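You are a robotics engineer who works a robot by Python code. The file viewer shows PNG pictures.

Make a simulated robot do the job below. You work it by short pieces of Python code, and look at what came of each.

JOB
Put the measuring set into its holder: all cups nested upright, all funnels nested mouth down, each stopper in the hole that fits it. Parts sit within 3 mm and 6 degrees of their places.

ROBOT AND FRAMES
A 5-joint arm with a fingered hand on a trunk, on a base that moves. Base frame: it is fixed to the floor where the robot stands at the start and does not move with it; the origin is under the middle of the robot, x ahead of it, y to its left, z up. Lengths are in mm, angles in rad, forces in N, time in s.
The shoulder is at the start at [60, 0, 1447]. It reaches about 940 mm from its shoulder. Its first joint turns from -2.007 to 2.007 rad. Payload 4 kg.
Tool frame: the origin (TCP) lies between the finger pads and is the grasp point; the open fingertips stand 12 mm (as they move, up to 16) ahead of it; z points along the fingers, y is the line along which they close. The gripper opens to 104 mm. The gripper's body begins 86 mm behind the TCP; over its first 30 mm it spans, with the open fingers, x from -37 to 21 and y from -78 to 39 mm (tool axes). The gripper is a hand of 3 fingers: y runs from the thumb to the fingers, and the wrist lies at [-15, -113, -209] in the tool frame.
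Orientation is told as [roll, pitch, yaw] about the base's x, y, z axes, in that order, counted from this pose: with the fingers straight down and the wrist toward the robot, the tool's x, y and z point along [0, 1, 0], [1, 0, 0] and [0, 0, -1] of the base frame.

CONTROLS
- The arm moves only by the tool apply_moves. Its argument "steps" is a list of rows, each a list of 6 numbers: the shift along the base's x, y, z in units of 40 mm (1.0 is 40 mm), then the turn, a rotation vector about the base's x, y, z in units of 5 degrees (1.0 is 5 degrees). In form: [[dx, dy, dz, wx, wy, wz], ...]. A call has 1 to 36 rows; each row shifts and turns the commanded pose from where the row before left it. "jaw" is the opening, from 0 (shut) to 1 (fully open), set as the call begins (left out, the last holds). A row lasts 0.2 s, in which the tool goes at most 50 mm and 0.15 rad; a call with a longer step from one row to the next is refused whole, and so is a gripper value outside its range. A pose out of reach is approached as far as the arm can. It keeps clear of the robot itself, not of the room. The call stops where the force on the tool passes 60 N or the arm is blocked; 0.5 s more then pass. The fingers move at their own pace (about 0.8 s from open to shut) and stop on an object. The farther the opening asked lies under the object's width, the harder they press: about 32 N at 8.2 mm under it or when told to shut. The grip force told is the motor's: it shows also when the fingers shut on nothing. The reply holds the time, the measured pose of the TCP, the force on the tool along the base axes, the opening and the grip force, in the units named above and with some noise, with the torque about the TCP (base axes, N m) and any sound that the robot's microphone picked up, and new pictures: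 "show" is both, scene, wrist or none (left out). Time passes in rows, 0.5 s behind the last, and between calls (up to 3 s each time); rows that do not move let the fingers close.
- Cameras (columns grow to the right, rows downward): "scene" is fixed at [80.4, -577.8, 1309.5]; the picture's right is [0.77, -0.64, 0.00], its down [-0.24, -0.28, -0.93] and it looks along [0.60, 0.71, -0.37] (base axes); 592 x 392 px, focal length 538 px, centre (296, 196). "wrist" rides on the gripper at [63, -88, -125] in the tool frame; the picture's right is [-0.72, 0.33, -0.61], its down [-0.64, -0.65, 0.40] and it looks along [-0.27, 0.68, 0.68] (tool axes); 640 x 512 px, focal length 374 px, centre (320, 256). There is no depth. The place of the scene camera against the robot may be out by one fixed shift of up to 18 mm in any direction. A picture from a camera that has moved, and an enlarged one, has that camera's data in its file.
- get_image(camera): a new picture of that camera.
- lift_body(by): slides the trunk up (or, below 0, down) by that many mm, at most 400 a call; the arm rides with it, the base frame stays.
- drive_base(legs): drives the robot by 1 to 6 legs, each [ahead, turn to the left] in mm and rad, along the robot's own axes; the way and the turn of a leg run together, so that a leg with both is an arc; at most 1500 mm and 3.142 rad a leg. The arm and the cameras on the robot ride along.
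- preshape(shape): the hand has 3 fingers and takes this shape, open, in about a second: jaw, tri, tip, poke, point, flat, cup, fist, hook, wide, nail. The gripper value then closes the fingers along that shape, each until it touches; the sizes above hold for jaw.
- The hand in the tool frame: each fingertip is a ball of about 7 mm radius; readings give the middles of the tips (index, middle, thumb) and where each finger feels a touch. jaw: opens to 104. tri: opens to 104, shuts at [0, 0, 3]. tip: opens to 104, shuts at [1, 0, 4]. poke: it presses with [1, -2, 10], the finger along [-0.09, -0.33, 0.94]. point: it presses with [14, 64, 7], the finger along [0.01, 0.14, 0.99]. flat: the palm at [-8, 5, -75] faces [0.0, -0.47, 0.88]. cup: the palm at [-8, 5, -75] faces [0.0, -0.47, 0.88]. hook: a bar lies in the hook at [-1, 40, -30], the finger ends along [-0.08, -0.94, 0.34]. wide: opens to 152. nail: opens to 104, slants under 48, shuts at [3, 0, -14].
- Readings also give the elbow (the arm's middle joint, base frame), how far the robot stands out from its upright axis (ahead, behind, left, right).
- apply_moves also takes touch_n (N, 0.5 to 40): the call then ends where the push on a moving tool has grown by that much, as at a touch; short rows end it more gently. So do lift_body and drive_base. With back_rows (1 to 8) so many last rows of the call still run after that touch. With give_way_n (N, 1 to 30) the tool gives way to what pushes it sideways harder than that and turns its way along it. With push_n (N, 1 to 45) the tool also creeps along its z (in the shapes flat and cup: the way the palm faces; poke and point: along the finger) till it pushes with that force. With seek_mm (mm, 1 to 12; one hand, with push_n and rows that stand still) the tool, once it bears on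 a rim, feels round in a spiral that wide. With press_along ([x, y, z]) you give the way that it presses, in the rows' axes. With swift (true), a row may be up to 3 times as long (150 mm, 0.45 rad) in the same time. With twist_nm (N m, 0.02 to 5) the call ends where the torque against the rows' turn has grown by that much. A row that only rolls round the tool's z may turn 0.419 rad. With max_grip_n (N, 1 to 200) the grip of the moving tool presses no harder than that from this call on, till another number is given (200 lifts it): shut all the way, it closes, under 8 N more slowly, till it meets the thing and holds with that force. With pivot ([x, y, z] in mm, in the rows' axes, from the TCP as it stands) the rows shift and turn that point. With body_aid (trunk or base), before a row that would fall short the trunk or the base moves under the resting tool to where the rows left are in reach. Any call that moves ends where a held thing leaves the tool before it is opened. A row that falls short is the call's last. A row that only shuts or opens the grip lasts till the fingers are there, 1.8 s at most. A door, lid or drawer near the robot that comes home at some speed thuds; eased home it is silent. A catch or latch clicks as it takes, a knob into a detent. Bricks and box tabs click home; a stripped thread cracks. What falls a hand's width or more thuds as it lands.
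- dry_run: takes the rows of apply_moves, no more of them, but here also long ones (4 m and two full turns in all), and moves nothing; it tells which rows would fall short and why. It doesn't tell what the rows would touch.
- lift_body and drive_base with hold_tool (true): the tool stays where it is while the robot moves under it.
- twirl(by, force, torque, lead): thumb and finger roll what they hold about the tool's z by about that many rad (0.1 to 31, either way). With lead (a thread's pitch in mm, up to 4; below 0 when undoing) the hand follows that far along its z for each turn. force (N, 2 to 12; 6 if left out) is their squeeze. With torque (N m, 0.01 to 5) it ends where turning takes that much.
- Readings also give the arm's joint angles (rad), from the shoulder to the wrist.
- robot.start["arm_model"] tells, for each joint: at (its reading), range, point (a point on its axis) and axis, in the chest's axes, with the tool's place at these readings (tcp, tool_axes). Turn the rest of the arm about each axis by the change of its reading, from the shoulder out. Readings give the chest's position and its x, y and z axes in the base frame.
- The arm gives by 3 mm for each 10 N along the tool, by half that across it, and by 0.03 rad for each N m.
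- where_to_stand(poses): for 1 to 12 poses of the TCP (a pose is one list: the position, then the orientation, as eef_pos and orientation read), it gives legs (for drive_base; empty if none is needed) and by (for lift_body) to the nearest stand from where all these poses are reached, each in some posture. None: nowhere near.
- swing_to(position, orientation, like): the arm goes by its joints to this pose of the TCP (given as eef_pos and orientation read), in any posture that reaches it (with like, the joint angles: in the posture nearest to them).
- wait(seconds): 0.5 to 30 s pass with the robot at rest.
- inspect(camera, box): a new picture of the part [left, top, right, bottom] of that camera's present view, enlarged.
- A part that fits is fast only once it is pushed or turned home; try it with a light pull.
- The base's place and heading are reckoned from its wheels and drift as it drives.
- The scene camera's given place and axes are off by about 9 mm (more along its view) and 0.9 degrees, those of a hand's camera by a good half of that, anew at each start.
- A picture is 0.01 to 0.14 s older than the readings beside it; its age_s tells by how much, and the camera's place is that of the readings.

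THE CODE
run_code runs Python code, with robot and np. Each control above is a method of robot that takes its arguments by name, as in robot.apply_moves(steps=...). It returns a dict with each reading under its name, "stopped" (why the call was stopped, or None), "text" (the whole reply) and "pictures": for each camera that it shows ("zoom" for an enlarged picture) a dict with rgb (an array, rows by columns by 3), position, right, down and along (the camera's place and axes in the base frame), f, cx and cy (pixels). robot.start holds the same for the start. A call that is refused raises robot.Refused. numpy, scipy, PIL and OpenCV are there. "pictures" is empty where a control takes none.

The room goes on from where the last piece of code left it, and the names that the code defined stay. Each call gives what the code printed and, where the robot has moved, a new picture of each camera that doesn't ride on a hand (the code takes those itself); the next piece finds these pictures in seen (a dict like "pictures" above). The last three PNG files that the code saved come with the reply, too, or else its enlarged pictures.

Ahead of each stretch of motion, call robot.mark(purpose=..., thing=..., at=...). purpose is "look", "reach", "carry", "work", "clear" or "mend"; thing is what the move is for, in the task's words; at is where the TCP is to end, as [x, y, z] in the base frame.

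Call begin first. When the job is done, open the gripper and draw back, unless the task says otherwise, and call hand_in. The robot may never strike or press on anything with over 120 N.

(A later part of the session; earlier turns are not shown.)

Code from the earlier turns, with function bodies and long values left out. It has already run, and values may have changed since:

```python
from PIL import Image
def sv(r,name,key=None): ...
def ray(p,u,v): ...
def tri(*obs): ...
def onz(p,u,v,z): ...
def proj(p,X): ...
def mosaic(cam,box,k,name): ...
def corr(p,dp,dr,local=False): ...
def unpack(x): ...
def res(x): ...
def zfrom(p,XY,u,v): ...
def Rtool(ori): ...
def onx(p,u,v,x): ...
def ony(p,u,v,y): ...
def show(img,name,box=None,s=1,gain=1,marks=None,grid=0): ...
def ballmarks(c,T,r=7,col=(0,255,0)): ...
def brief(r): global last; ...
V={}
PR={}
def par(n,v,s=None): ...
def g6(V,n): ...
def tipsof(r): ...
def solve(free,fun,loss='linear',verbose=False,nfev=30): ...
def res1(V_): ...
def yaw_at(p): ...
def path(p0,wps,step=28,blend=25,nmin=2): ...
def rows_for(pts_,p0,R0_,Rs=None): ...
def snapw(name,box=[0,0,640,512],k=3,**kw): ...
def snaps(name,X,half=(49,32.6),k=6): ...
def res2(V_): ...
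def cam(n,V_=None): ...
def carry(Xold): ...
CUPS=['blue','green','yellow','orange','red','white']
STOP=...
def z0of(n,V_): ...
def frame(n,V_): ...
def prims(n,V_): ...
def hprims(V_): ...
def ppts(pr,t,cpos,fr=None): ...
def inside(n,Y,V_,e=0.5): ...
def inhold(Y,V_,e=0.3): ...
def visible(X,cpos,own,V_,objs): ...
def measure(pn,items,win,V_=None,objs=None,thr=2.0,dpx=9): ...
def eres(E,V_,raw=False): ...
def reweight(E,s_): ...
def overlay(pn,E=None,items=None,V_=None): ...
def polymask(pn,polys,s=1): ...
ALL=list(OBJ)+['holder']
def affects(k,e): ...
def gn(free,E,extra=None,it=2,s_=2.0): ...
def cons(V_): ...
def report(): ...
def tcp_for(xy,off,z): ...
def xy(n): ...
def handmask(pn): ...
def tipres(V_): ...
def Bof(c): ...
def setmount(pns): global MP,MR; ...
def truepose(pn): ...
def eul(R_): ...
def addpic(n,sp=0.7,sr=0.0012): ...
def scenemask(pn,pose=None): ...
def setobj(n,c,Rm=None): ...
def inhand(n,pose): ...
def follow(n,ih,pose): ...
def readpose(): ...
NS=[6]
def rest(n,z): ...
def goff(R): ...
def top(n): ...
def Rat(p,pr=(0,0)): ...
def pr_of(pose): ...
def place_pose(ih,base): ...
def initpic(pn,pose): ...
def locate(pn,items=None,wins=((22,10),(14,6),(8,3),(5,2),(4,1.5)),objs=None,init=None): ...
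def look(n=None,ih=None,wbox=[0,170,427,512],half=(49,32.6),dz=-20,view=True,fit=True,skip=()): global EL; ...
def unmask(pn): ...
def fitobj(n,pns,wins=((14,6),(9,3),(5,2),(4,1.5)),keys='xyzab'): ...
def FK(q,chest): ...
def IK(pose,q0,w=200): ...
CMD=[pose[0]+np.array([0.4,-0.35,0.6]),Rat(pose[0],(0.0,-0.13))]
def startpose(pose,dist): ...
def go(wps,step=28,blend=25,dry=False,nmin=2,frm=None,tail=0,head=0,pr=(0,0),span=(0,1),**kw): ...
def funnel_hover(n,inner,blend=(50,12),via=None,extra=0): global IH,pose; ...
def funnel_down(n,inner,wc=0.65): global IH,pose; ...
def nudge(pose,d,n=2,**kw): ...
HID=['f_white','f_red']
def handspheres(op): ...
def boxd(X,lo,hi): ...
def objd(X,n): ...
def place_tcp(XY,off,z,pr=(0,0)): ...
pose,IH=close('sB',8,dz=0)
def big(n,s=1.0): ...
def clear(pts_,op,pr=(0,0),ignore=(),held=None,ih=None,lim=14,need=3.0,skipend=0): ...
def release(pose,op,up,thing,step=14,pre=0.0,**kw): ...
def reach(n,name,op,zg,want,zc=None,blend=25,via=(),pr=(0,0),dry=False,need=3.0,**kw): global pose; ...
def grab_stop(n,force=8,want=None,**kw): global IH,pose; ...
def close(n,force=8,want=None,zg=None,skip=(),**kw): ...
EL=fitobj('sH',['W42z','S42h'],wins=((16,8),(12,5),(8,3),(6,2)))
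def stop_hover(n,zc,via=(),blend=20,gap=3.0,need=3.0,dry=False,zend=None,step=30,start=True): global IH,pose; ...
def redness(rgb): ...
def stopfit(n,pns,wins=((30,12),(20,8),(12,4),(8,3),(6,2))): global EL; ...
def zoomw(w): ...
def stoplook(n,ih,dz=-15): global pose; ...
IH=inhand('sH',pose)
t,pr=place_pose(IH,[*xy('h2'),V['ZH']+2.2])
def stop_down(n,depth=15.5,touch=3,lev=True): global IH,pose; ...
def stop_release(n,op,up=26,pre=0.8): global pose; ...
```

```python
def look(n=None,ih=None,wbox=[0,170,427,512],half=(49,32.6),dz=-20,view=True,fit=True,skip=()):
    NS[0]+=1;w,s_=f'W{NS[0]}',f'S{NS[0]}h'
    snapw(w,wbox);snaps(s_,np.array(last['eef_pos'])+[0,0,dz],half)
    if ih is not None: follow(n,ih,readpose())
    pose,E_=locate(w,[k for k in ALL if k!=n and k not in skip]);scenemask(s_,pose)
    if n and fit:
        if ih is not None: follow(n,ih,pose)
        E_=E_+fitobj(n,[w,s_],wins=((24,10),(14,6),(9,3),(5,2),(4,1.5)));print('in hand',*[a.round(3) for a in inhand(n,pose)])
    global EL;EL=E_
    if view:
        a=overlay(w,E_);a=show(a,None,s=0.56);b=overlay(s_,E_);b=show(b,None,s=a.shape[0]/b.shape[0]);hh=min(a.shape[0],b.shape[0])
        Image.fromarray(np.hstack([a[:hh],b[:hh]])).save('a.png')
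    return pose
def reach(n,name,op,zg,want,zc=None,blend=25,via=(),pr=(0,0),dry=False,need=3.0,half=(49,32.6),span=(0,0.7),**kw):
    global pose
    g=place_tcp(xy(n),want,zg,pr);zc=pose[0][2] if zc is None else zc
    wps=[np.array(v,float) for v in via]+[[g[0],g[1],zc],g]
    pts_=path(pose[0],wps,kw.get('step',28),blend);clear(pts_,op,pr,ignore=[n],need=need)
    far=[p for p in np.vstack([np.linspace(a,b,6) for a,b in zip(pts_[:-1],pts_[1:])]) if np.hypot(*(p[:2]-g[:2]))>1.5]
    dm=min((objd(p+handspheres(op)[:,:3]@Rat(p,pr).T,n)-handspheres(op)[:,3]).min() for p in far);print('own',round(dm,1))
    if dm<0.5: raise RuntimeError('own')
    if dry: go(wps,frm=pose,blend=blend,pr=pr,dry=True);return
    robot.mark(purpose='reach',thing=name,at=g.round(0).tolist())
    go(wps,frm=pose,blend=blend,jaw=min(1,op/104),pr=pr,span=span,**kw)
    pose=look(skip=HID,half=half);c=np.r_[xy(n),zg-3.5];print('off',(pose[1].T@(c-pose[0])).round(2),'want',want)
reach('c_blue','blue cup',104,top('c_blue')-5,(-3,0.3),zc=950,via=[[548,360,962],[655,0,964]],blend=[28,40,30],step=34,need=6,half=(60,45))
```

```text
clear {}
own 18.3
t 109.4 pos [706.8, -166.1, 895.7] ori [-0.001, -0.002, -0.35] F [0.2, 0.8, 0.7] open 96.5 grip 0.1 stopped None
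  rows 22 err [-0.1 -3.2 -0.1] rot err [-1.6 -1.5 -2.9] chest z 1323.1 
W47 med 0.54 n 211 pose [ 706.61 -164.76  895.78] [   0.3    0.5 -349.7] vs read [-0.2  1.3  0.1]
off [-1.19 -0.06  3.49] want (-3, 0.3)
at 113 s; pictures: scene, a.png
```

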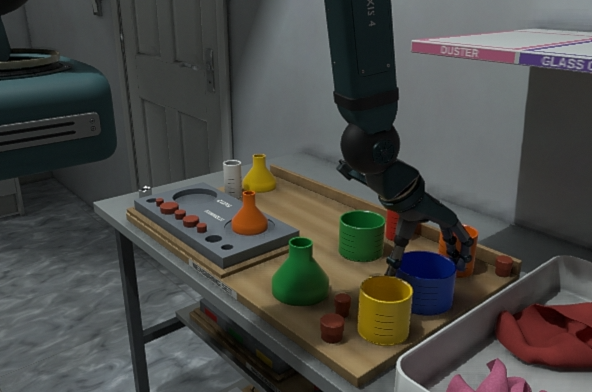

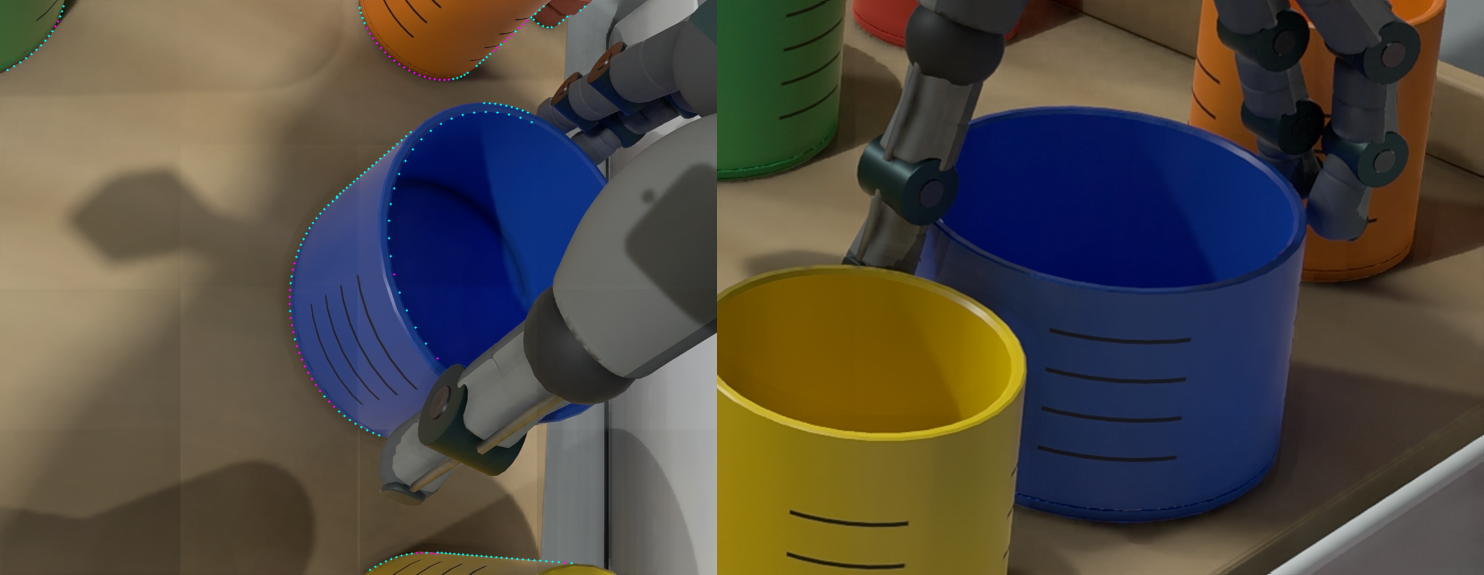

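```python
print(last['text'])
old=xy('c_blue').copy();setobj('c_blue',[*old,V['ZT']]);EL=fitobj('c_blue',['W47','S47h']);print(old)
show(overlay('S47h',EL),'a',s=1.8,gain=1.2,marks=ballmarks(cam('S47h'),tipsof(last)))
```

```text
t: 109.4
eef_pos: [706.8, -166.1, 895.7]
orientation: [-0.001, -0.002, -0.35]
contact_force: [0.2, 0.8, 0.7]
ft_torque: [-0.02, 0.0, 0.0]
opening: 96.5
finger_force: 0.1
shape: jaw
fingertips: [[5.9, 58.9, 2.8], [-10.2, 59.0, 4.1], [0.3, -60.7, 2.6]]
joint angles: [0.351, 1.086, 0.0, 1.897, 0.0, -0.487, 0.0]
elbow: [507.3, -110.7, 1449.3]
joints allow a turn about the tool's z of: [0.0, 0.0]
trunk travel left (down, up): [-837.0, 153.0]
robot x, y, heading: [148.6, -0.4, -0.002]
stands out: [628.0, 286.0, 326.0, 326.0]
chest position: [148.9, 1.7, 1323.1]
chest axes: [[1.0, 0.0005, -0.0002], [-0.0005, 1.0, 0.0], [0.0002, 0.0, 1.0]]
c_blue base [ 706.15 -165.94  839.51] tilt deg xy [-0.16  0.15] med 0.57 n [138, 176] sd [0.07 0.06 0.06 0.   0.  ]
[ 706.154 -165.85 ]
at 113 s; pictures: a.png
```

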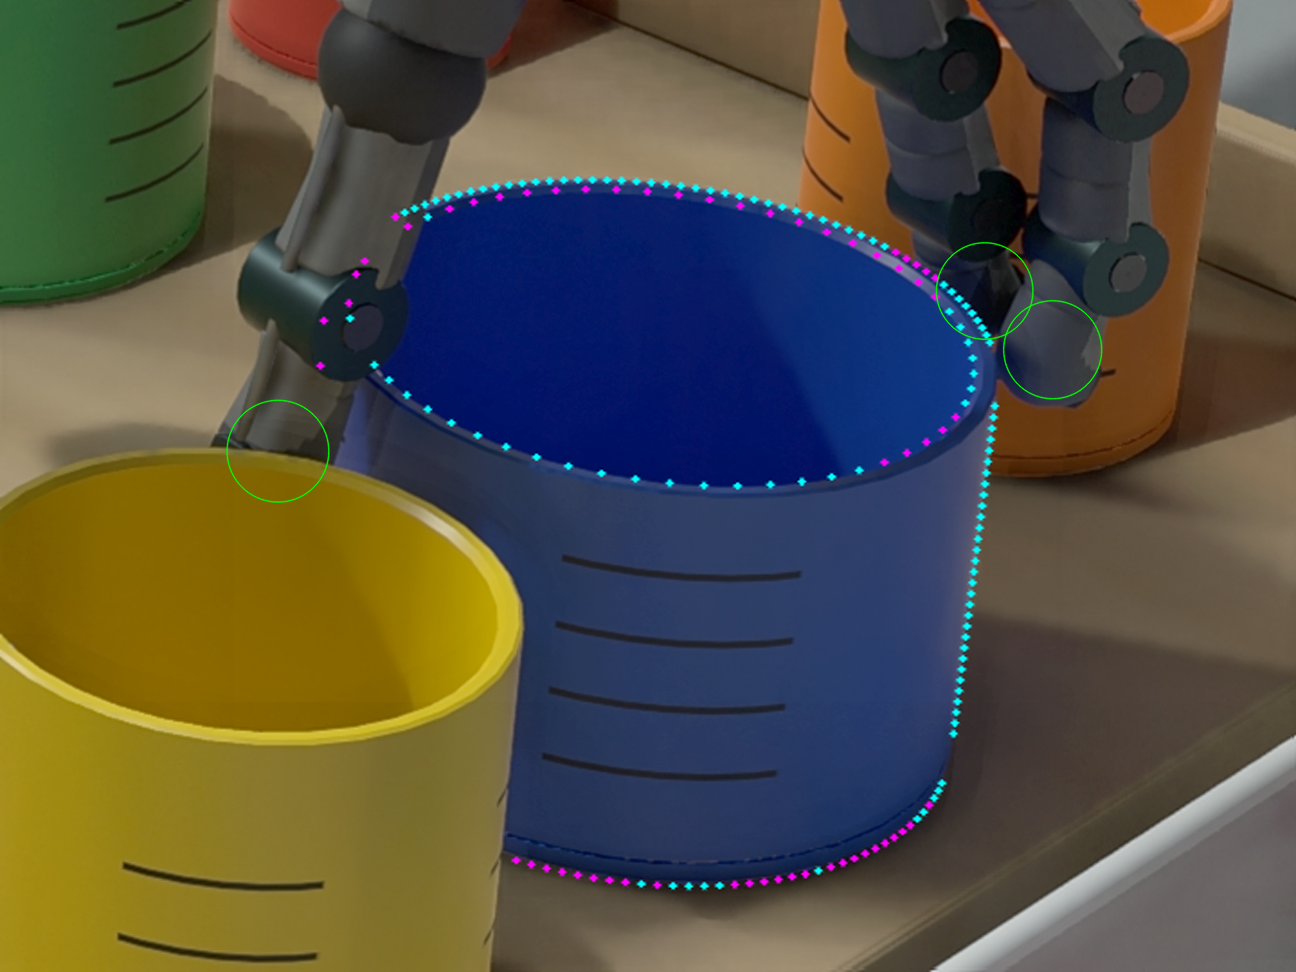

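```python
rest('c_blue',V['ZT'])
pose,IH=close('c_blue',10,want=(-2.4,0),half=(60,45))
```

```text
t 116.8 pos [705.8, -163.0, 895.5] ori [0.002, 0.001, -0.347] F [0.0, -0.4, 0.0] open 88.5 grip 9.9 stopped None
  rows 4 err [-1.2  0.7 -0.3] rot err [ 2.3 -0.   1.2] chest z 1323.0 
[[6.0, 50.0, 4.2], [-11.1, 49.7, 3.7], [-0.5, -51.4, 4.4]] touch [[6.1, 45.0, -0.8], [-9.9, 45.1, 4.4], [1.2, -45.1, -5.6]]
W48 med 1.01 n 114 pose [ 706.4  -163.34  894.95] [   2.2    1.4 -347.7] vs read [ 0.6 -0.3 -0.5]
c_blue base [ 705.67 -164.75  839.43] tilt deg xy [-0.08  0.17] med 0.78 n [145, 159] sd [0.07 0.06 0.06 0.   0.  ]
in hand [-1.687 -0.13  55.519] [ 0.004 -0.004 -1.   ]
at 117 s; pictures: scene, a.png
```

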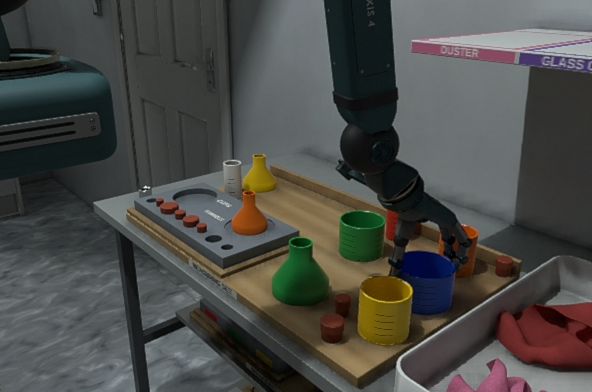

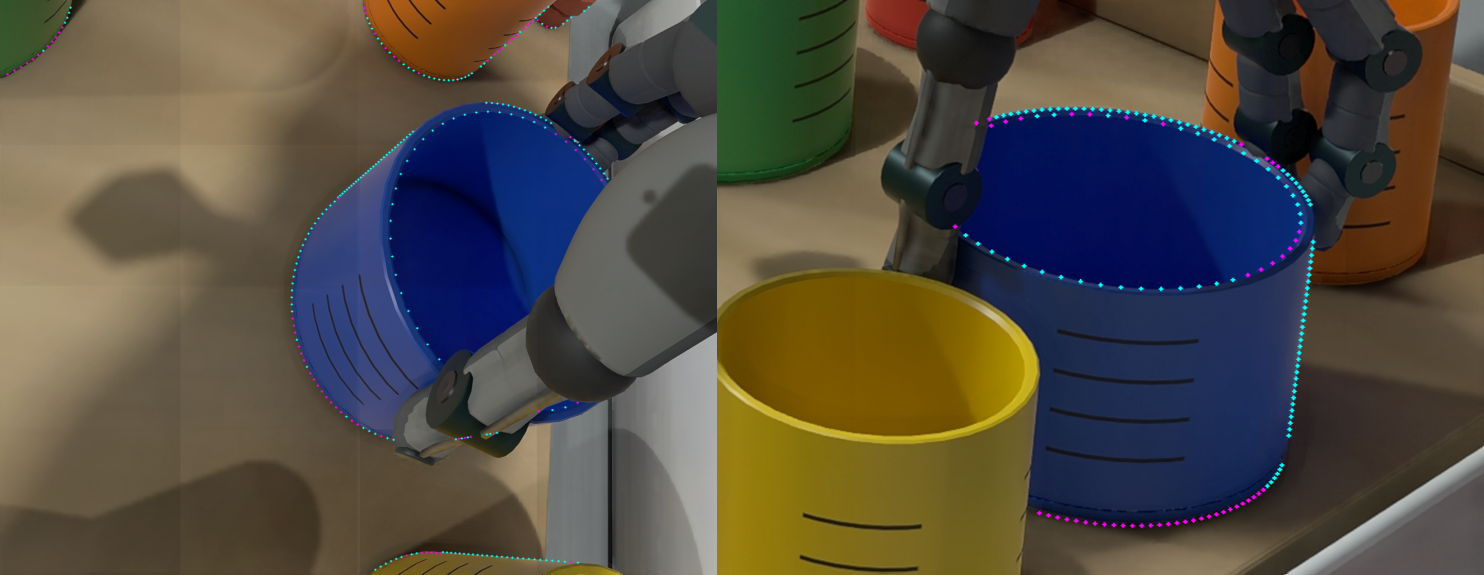

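```python
CC=xy('cuprec');CZ=V['ZH']-V['cuprec.d']
def cup_hover(n,zrim,XY,zc,via=(),blend=(40,30),gap=4,need=5,zend=None,step=32,dry=False,z0=None,ign=()):
    global pose,IH
    t,pr=place_pose(IH,[*XY,zrim+gap]);p=pose[0]
    wps=[[p[0],p[1],z0 or zc]]+[np.array(v,float) for v in via]+[[t[0],t[1],max(t[2]+12,zend or zc)],t]
    pp=np.vstack([p,path(p,wps,step,list(blend))]);clear(pp,2*V[n+'.R'],(0,0),held=n,ih=IH,skipend=10,need=need,ignore=ign)
    if dry: go(wps,blend=list(blend),frm=pose,pr=pr,dry=True,step=step);return
    robot.mark(purpose='carry',thing=n[2:]+' cup',at=[round(t[0]),round(t[1]),round(CZ+3*CUPS.index(n[2:])+IH[0][2])])
    r=go(wps,blend=list(blend),frm=pose,pr=pr,span=(0.15,0.85),step=step);print(r.get('touch'),r['fingertips'])
    pose=look(n,IH,dz=-35,skip=HID,half=(49,45));c=frame(n,V)[0];print('err',(c[:2]-XY).round(2),'gap',round(c[2]-zrim,2))
cup_hover('c_blue',V['ZH'],CC,1006,blend=(55,45))
```

```text
clear {}
t 122.1 pos [622.9, 377.0, 930.7] ori [0.004, 0.004, 0.703] F [-1.1, -0.1, -1.6] open 91.0 grip 10.5 stopped None
  rows 24 err [0.  2.  2.3] rot err [-0.5 -0.1  2.2] chest z 1323.1 
[[6.6, 45.6, -1.7], [-9.8, 45.4, 4.4], [0.2, -45.2, -5.5]] [[5.8, 49.9, 4.9], [-11.2, 48.3, 4.1], [-0.9, -51.6, 4.7]]
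W49 med 0.48 n 216 pose [623.47 377.17 930.08] [  5.3   2.7 699.6] vs read [ 0.6  0.2 -0.6]
c_blue base [623.14 376.97 873.05] tilt deg xy [ 0.79 -1.08] med 0.69 n [135, 183] sd [0.09 0.08 0.08 0.   0.  ]
in hand [-0.234 -0.232 57.036] [-0.018 -0.004 -1.   ]
err [-0.4  3.3] gap 4.18
at 122 s; pictures: scene, a.png
```

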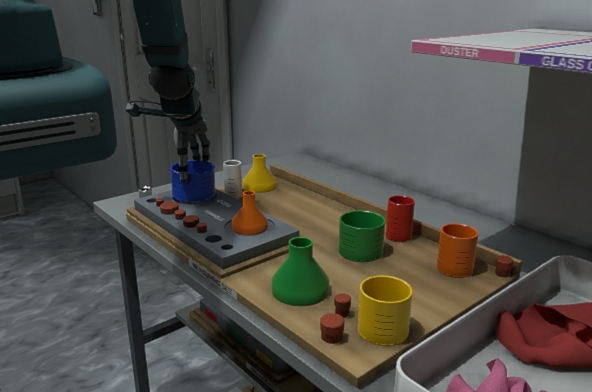

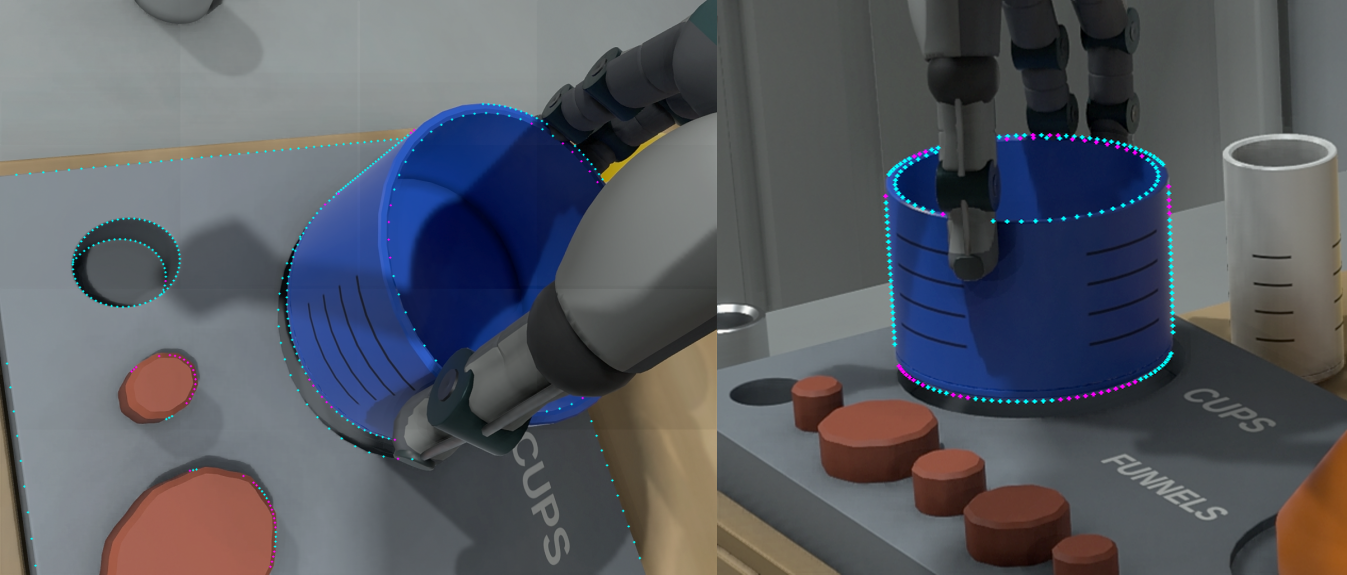

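```python
def cup_down(n,XY,zrim,zend,touch=3,step=5,lev=1.0,pre=0.3):
    global pose,IH
    IH=inhand(n,pose);c,Rm=frame(n,V)
    if np.hypot(*Rm[:2,2])>np.radians(lev): t,pr=place_pose(IH,[*XY,zend])
    else: pr=None;t=pose[0]+np.r_[XY-c[:2],zend-c[2]]
    gap=c[2]-zrim;wps=([[t[0],t[1],pose[0][2]-pre*gap]] if gap>0.5 else [])+[t];L=np.linalg.norm(np.diff(np.vstack([pose[0],wps]),axis=0),axis=1)
    r=go(wps,step=step,blend=1,frm=pose,pr=pr,span=(0,max(0.15,L[0]/L.sum())),touch_n=touch);print(r.get('touch'))
    pose=look(n,IH,dz=-30,skip=HID,half=(49,45));c=frame(n,V)[0];print('err',(c[:2]-XY).round(2),'centre err',(c[:2]-CC).round(2),'z',round(c[2],2),'want',zend)
cup_down('c_blue',CC,V['ZH'],CZ+0.2,step=4)
```

```text
t 124.0 pos [623.3, 374.1, 912.9] ori [-0.02, 0.004, 0.733] F [-0.5, 1.8, -0.2] open 90.5 grip 10.2 stopped None
  rows 7 err [ 0.3 -0.8  0.2] rot err [-1.3 -1.5  0.1] chest z 1323.1 
[[6.4, 45.3, -1.6], [-9.1, 44.7, 3.8], [0.3, -44.9, -5.2]]
W50 med 0.52 n 232 pose [622.66 374.41 912.15] [-20.    4.3 733.1] vs read [-0.6  0.3 -0.7]
c_blue base [623.22 373.51 855.28] tilt deg xy [-0.35 -0.06] med 0.67 n [92, 132] sd [0.11 0.1  0.09 0.   0.  ]
in hand [ 0.095  0.051 56.883] [-0.017 -0.01  -1.   ]
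err [-0.32 -0.15] centre err [-0.32 -0.15] z 855.28 want 855.6824555499969
at 124 s; pictures: scene, a.png
```

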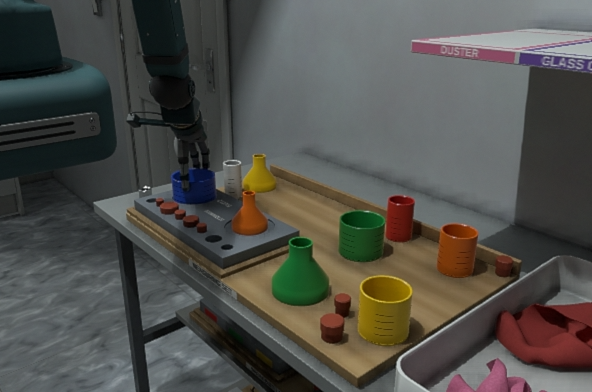

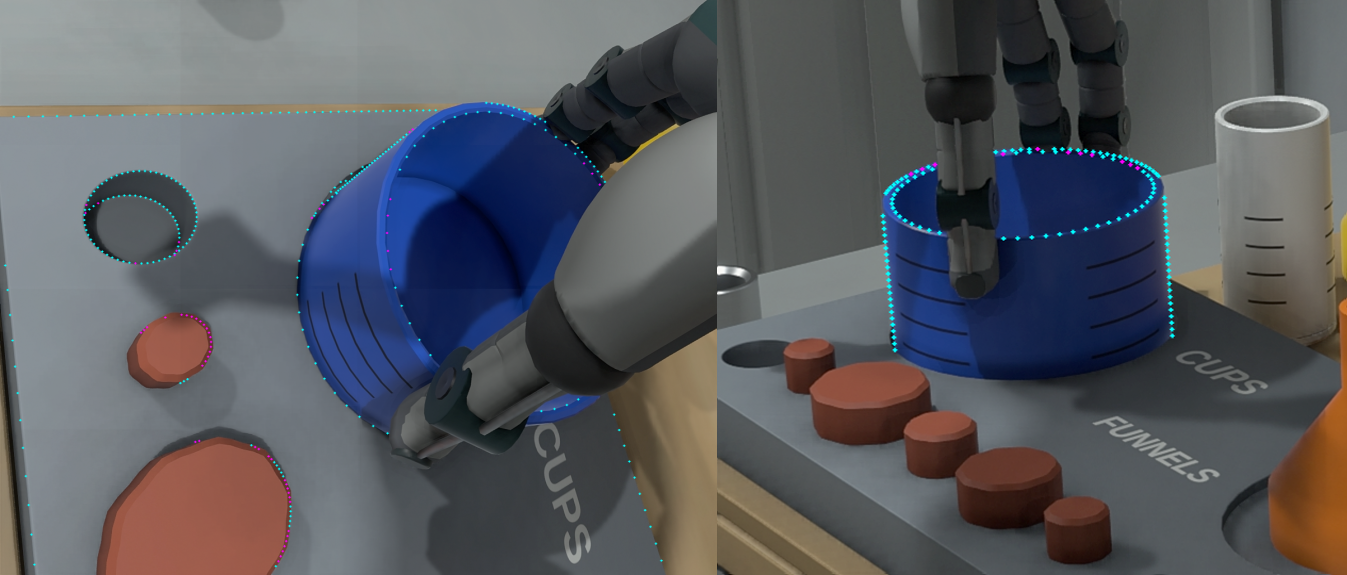

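```python
def cup_release(n,op,zrest,up=28,pre=0):
    global pose
    release(pose,op,up,n[2:]+' cup',pre=pre);c=frame(n,V)[0];setobj(n,[c[0],c[1],zrest])
    pose=look(n,dz=-45,skip=HID,half=(49,45));c=frame(n,V)[0];print('centre err',(c[:2]-CC).round(2),'z',round(c[2],2),'top',round(top(n),2))
cup_release('c_blue',104,CZ);rest('c_blue',CZ);Image.open('a.png').save('b.png')
reach('c_green','green cup',96,top('c_green')-2.8,(-2.5,0.3),zc=945,via=[[632,345,962],[715,110,962]],blend=[20,40,28],step=34,need=3,half=(60,45))
```

```text
t 126.1 pos [624.5, 373.4, 939.8] ori [-0.019, 0.008, 0.736] F [-0.2, -0.2, 0.1] open 97.4 grip 0.0 stopped None
  rows 4 err [ 1.8 -1.  -0.4] rot err [-2.6  2.5  2.4] chest z 1323.0 
W51 med 0.56 n 237 pose [624.43 374.39 939.96] [-18.7   7.3 732.8] vs read [-0.1  1.   0.2]
c_blue base [623.27 373.54 855.1 ] tilt deg xy [-0.27 -0.02] med 0.62 n [112, 139] sd [0.11 0.1  0.09 0.   0.  ]
in hand [ 1.732 -0.806 84.854] [-0.016 -0.011 -1.   ]
centre err [-0.27 -0.12] z 855.1 top 916.6
clear {'f_orange': (12.8, 13, [681.0, 206.0, 962.0]), 'c_red': (11.7, 8, [750.0, 7.0, 902.0])}
own 14.8
t 132.9 pos [749.9, 7.7, 900.4] ori [0.001, -0.001, -0.016] F [-0.2, 0.4, 0.5] open 94.4 grip 0.0 stopped None
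  rows 15 err [-0.   0.4 -1.4] rot err [ 1.  -1.   0.6] chest z 1323.1 
W52 med 0.71 n 160 pose [750.78   7.06 900.78] [  1.3   0.2 -17.9] vs read [ 0.9 -0.6  0.4]
off [-2.26 -0.56  2.48] want (-2.5, 0.3)
at 133 s; pictures: scene, b.png, a.png
```

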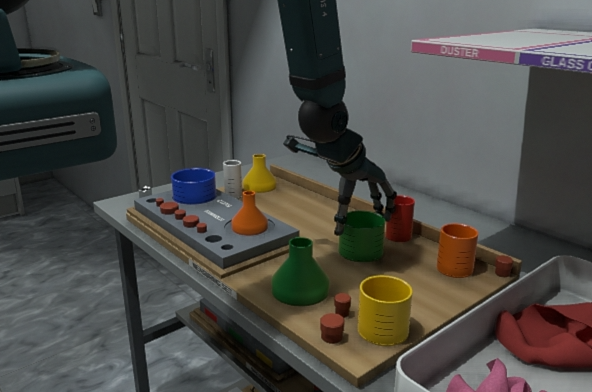

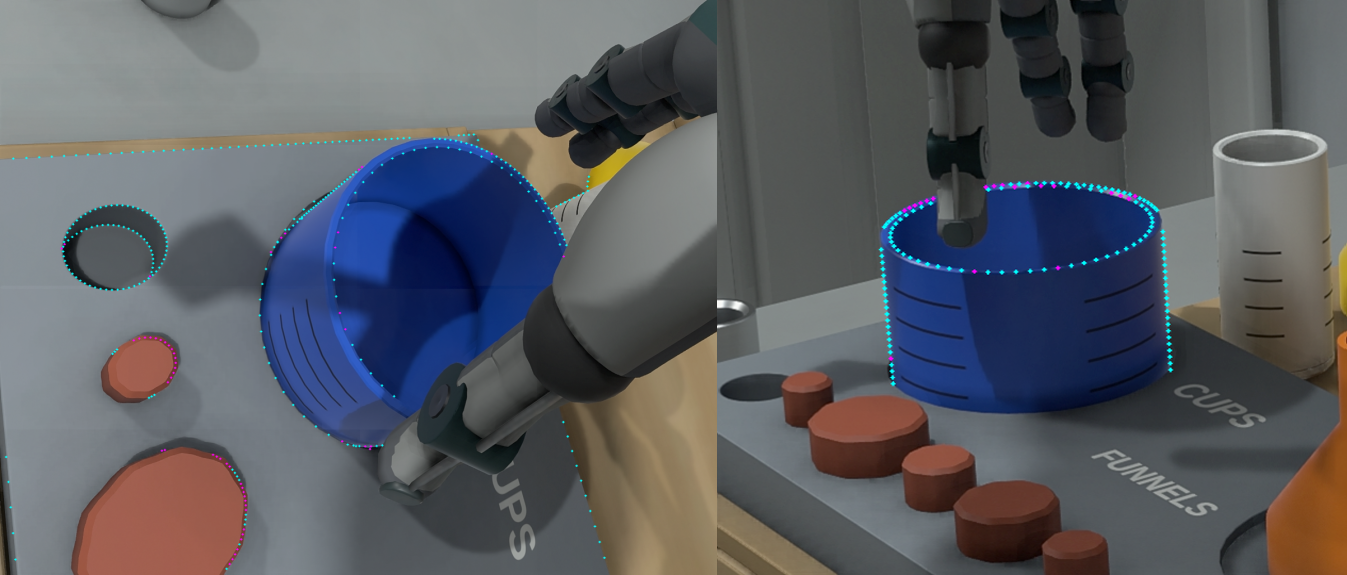

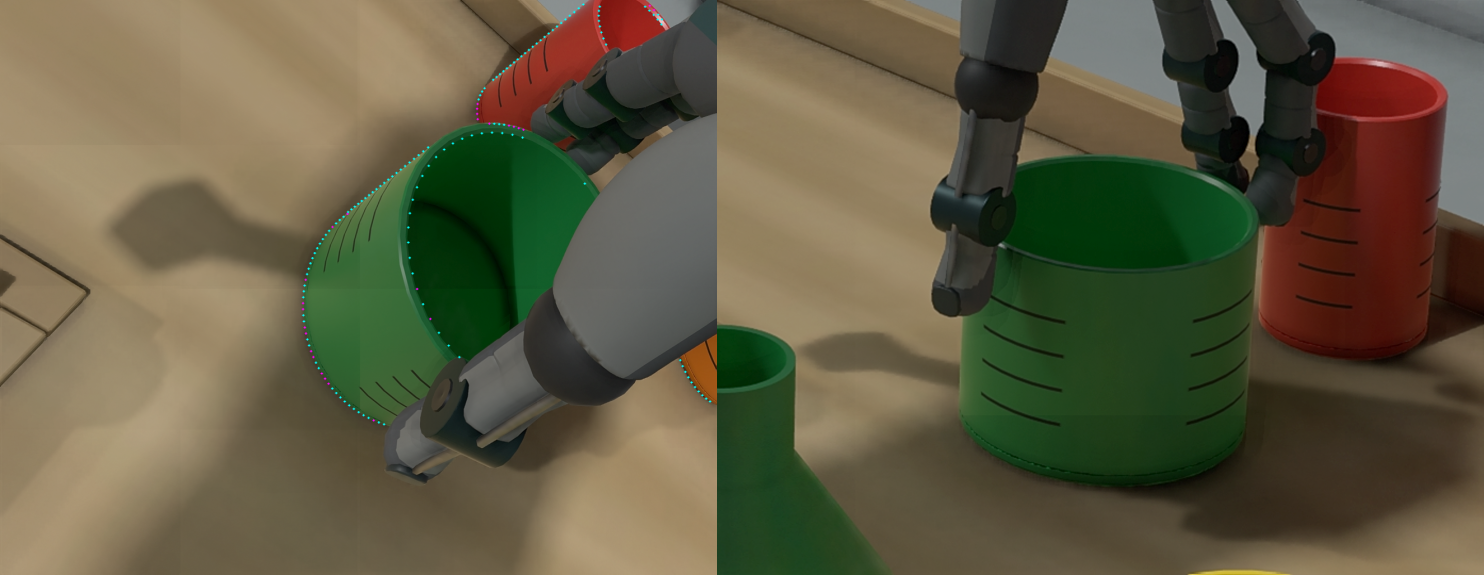

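```python
def grab_cup(n,force=10,want=(-2.3,0),below=2.6):
    global pose,IH
    pose,IH=close(n,force,want=want,zg=top(n)-below,half=(55,45));Image.open('a.png').save('b.png')
    assert last['finger_force']>3 and abs(IH[0][0]+2.5)<4 and abs(IH[0][1])<4 and IH[1][2]<-0.995,'check grip'
def nest_xy(outer,w=0.6): return xy(outer)*(1-w)+CC*w
grab_cup('c_green')
cup_hover('c_green',top('c_blue'),nest_xy('c_blue'),1008,blend=(55,22),zend=1004)
```

```text
t 134.5 pos [750.6, 6.6, 901.8] ori [0.001, -0.001, -0.016] F [-1.5, 0.1, -0.7] open 76.2 grip 10.4 stopped None
  rows 4 err [ 0.4 -0.5 -0.2] rot err [ 0.5 -1.   1.7] chest z 1323.0 
[[6.2, 44.8, 4.1], [-11.0, 46.6, 4.0], [-0.5, -44.1, 2.8]] touch [[5.1, 40.2, 3.1], [-10.6, 40.9, 4.2], [0.3, -38.9, 2.8]]
W53 med 0.22 n 60 pose [750.59   6.88 901.88] [  0.5  -0.  -16.4] vs read [-0.   0.3  0.1]
c_green base [751.32   4.   839.58] tilt deg xy [-0.16  0.28] med 0.78 n [145, 172] sd [0.09 0.07 0.07 0.   0.  ]
in hand [-2.903  0.778 62.29 ] [ 0.005 -0.003 -1.   ]
clear {}
t 138.6 pos [621.6, 374.6, 983.4] ori [0.007, 0.007, 0.699] F [-0.8, 0.9, -1.4] open 75.3 grip 10.0 stopped None
  rows 18 err [ 0.3 -0.6  0.1] rot err [-1.3  4.2 -2.6] chest z 1323.1 
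[[5.2, 40.8, 3.4], [-11.0, 40.9, 3.7], [0.2, -39.1, 3.1]] [[6.2, 44.8, 4.1], [-11.0, 46.6, 4.0], [-0.5, -44.1, 2.8]]
W54 med 0.6 n 293 pose [622.05 375.08 983.56] [  9.    8.1 697.6] vs read [0.4 0.5 0.2]
c_green base [623.01 374.6  920.99] tilt deg xy [ 1.12 -1.18] med 0.73 n [146, 168] sd [0.09 0.08 0.09 0.   0.  ]
in hand [-1.556  0.934 62.553] [-0.019 -0.006 -1.   ]
err [-0.42  0.98] gap 4.01
at 139 s; pictures: scene, b.png, a.png
```

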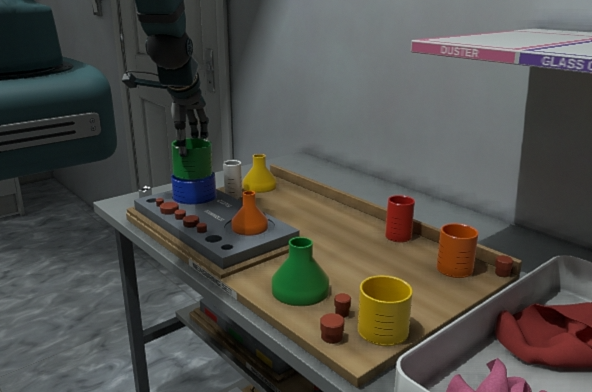

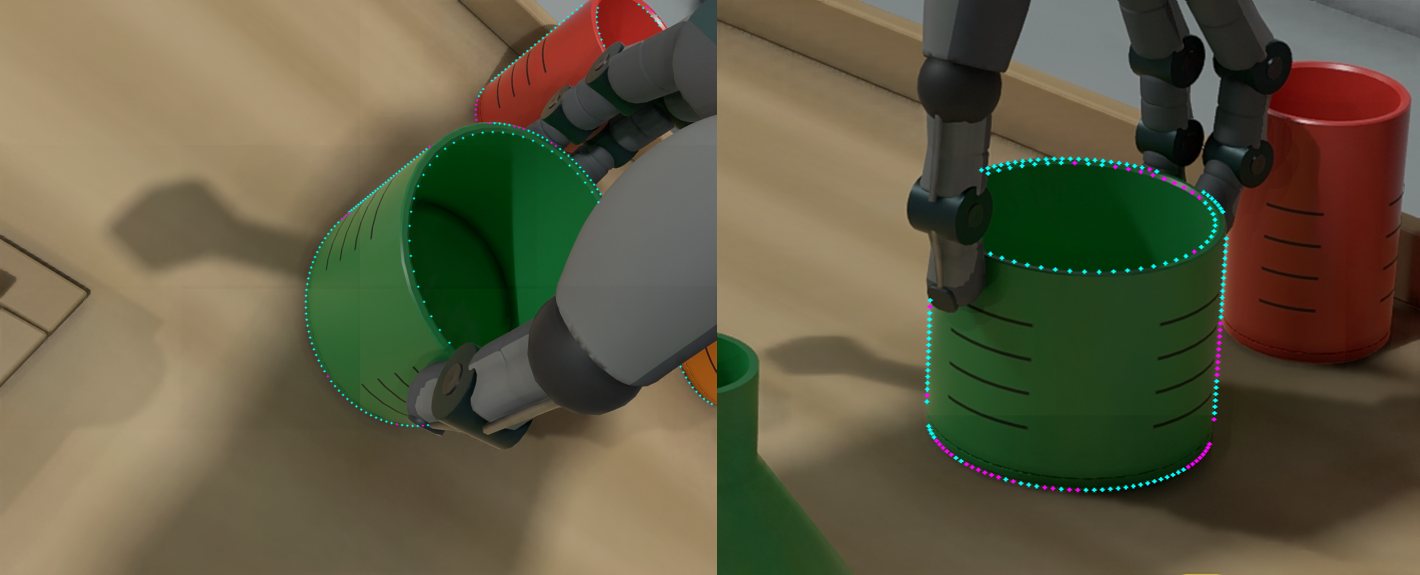

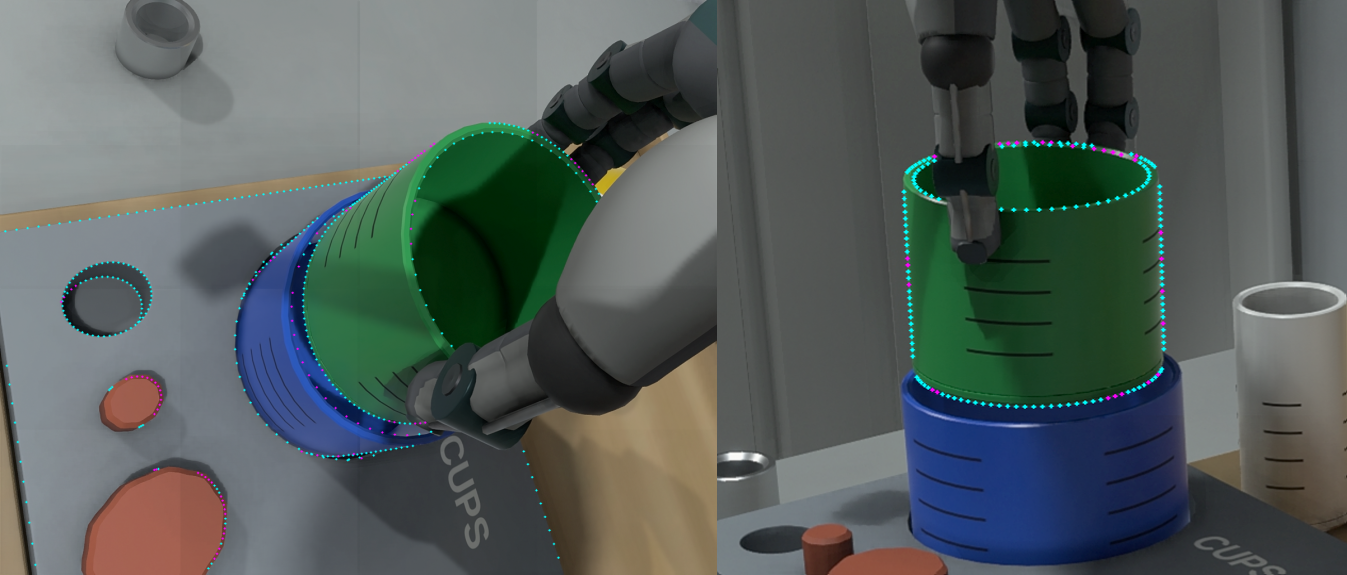

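```python
def cup_nest(n,outer,tipgap=10.0):
    ih=inhand(n,pose);cup_down(n,nest_xy(outer),top(outer),top(outer)+tipgap-ih[0][2],touch=2.5,step=5)
cup_nest('c_green','c_blue')
```

```text
t 142.2 pos [621.0, 375.7, 928.7] ori [-0.018, 0.005, 0.738] F [0.0, 0.0, -1.1] open 75.3 grip 9.7 stopped stopped in row 14: the force on the tool changed by as much as was asked; the commanded pose now lies on the row's line, as far along as the tool got
t: 142.2
eef_pos: [621.0, 375.7, 928.7]
orientation: [-0.018, 0.005, 0.738]
contact_force: [0.0, 0.0, -1.1]
ft_torque: [0.0, 0.04, 0.01]
opening: 75.3
finger_force: 9.7
shape: jaw
fingertips: [[6.2, 44.8, 4.1], [-11.0, 46.6, 4.0], [-0.5, -44.1, 2.8]]
touch: [[5.1, 40.7, 4.3], [-10.9, 40.7, 5.5], [-0.3, -39.6, 3.2]]
joint angles: [-0.712, 1.025, 0.0, 1.827, 0.0, -0.353, -0.031]
elbow: [444.7, 200.8
  rows 14 err [-0.2  0.4  1.8] rot err [ 2.  -0.1  0.4] chest z 1323.0 
[[5.1, 40.7, 4.3], [-10.9, 40.7, 5.5], [-0.3, -39.6, 3.2]]
W55 med 0.52 n 300 pose [622.06 376.6  928.46] [-17.8   4.8 736.9] vs read [ 1.1  0.9 -0.2]
c_green base [624.45 375.2  865.97] tilt deg xy [-0.05 -0.36] med 0.69 n [66, 93] sd [0.19 0.17 0.11 0.   0.  ]
in hand [-1.528  1.127 62.516] [-0.022 -0.01  -1.   ]
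err [1.02 1.58] centre err [0.91 1.54] z 865.97 want 864.4265306833727
at 142 s; pictures: scene, a.png
```

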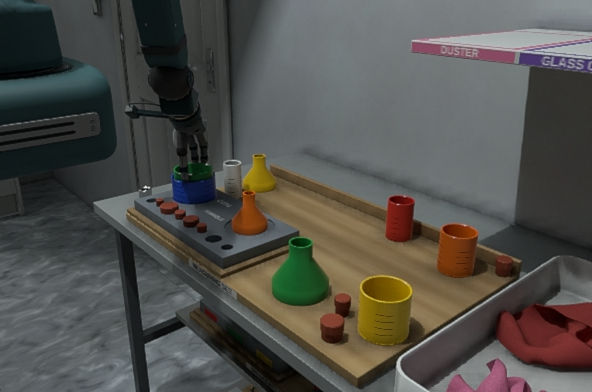

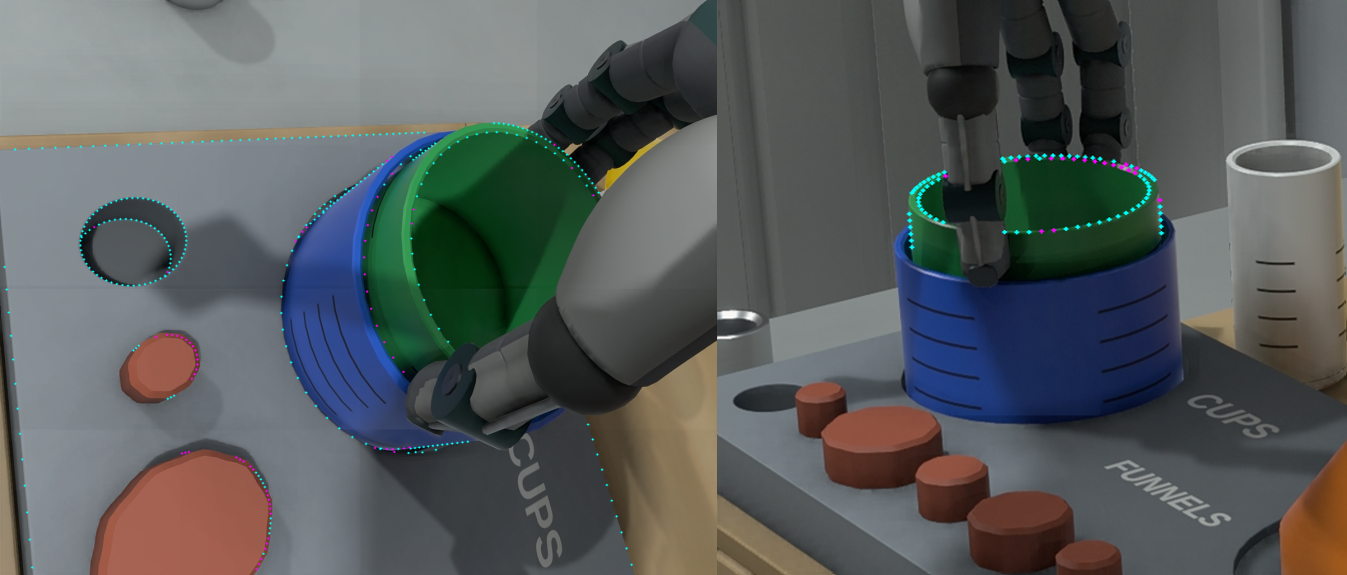

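```python
def centre(n,XY,tol=0.9,gain=0.85,dz=0):
    global pose
    c=frame(n,V)[0];e=XY-c[:2]
    if np.linalg.norm(e)<tol:return
    d=np.r_[gain*e,dz];ih=inhand(n,pose);CMD[0]=pose[0].copy();nudge(pose,d,n=1);pose=(pose[0]+d,pose[1]);follow(n,ih,pose)
centre('c_green',nest_xy('c_blue'))
cup_release('c_green',94,CZ+3.5,pre=0.6)
```

```text
t 142.7 pos [620.6, 375.0, 928.7] ori [-0.019, 0.003, 0.738] F [0.6, 0.7, -0.5] open 75.5 grip 9.9 stopped None
  rows 1 err [-0.6 -0.3  0.2] rot err [ 0.9 -1.7  1.9] chest z 1323.0 
t 144.8 pos [619.6, 374.1, 955.8] ori [-0.018, 0.005, 0.738] F [-1.0, 0.9, -0.1] open 96.6 grip 0.0 stopped None
W56 med 0.57 n 318 pose [619.97 373.66 956.57] [-18.4   4.3 736.5] vs read [ 0.4 -0.4  0.8]
c_green base [623.84 373.27 858.5 ] tilt deg xy [-1.2   0.42] med 0.76 n [82, 93] sd [0.19 0.18 0.12 0.   0.  ]
in hand [-1.083  3.033 98.103] [ 0.001 -0.015 -1.   ]
centre err [ 0.31 -0.39] z 858.5 top 923.8
at 145 s; pictures: scene, a.png
```

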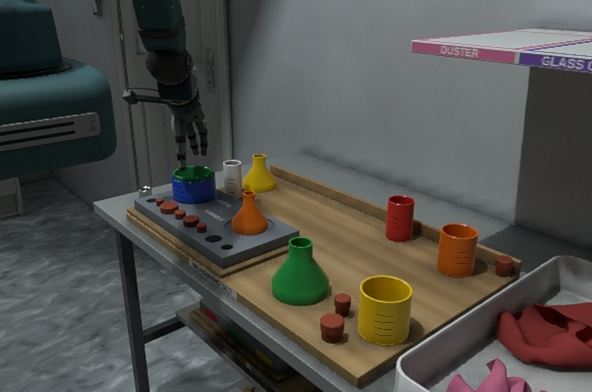

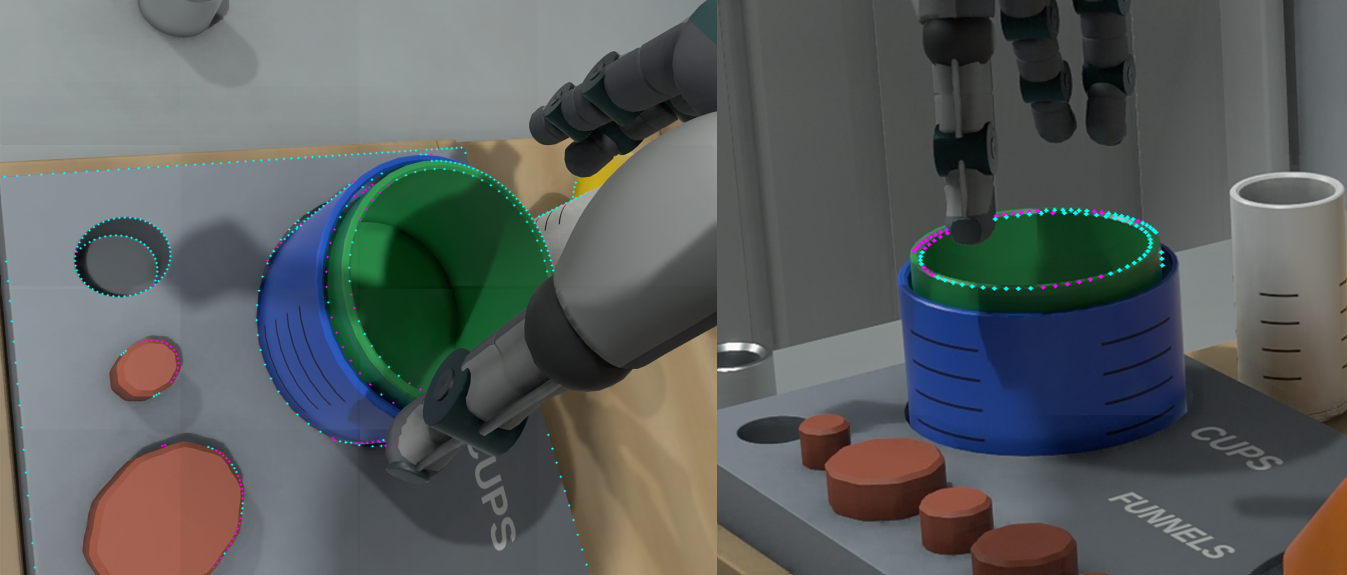

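```python
def settle_fit(n):
    c,Rm=frame(n,V);T=c+Rm[:,2]*V[n+'.H'];setobj(n,[T[0],T[1],c[2]])
    E_=fitobj(n,[f'W{NS[0]}',f'S{NS[0]}h'],wins=((9,3),(6,2),(4,1.5)),keys='xyz');print('centre err',(xy(n)-CC).round(2),'top',round(top(n),2));return E_
E_=settle_fit('c_green')
show(overlay('S56h',E_),'a',box=[130,130,480,400],s=3)
reach('c_yellow','yellow cup',86,top('c_yellow')-2.8,(-2.5,0.3),zc=958,via=[[620,340,966],[605,-60,966]],blend=[20,40,32],step=34,need=3,dry=True)
```

```text
c_green base [622.26 373.35 859.29] tilt deg xy [0. 0.] med 0.74 n [82, 95] sd [0.09 0.08 0.1 ]
centre err [-1.28 -0.31] top 924.59
clear {}
own 21.3
every row is in reach
fingertips at the last pose, as now bent (base frame): [[648.0, -200.0, 902.0], [641.0, -216.0, 902.0], [548.0, -156.0, 903.0]]
at 145 s; pictures: scene, a.png
```

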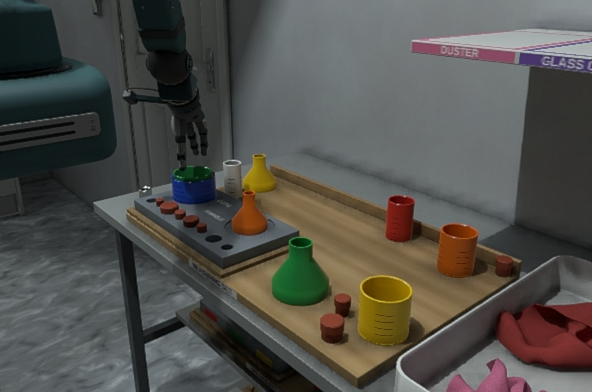

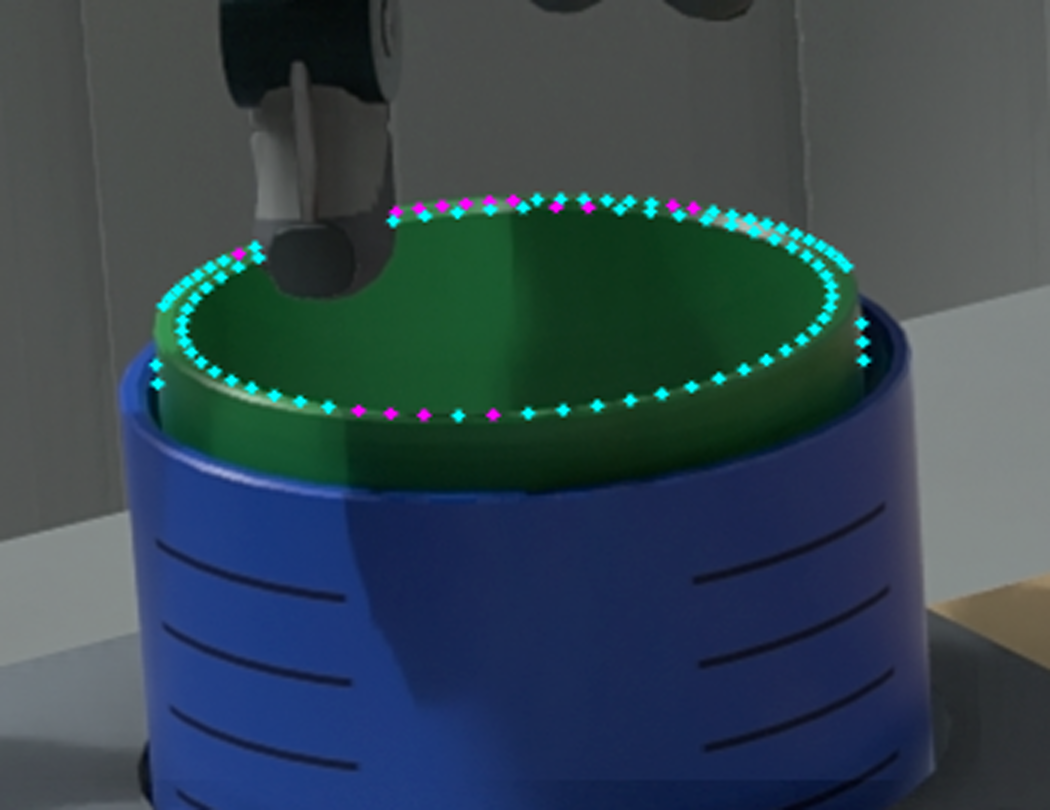

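```python
reach('c_yellow','yellow cup',86,top('c_yellow')-2.4,(-2.5,0.3),zc=958,via=[[620,340,966],[605,-60,966]],blend=[20,40,32],step=36,need=3,half=(60,45))
```

```text
clear {}
own 22.9
t 148.9 pos [596.3, -182.5, 906.5] ori [-0.005, 0.002, -0.469] F [0.9, 0.0, -0.3] open 86.5 grip 0.1 stopped None
  rows 19 err [-1.3 -2.8 -0. ] rot err [-3.6  4.   1.7] chest z 1323.1 
W57 med 0.95 n 212 pose [ 596.76 -183.41  906.17] [  -3.6    3.5 -470.1] vs read [ 0.5 -0.9 -0.3]
off [ 1.25 -0.61  3.16] want (-2.5, 0.3)
at 149 s; pictures: scene, a.png
```

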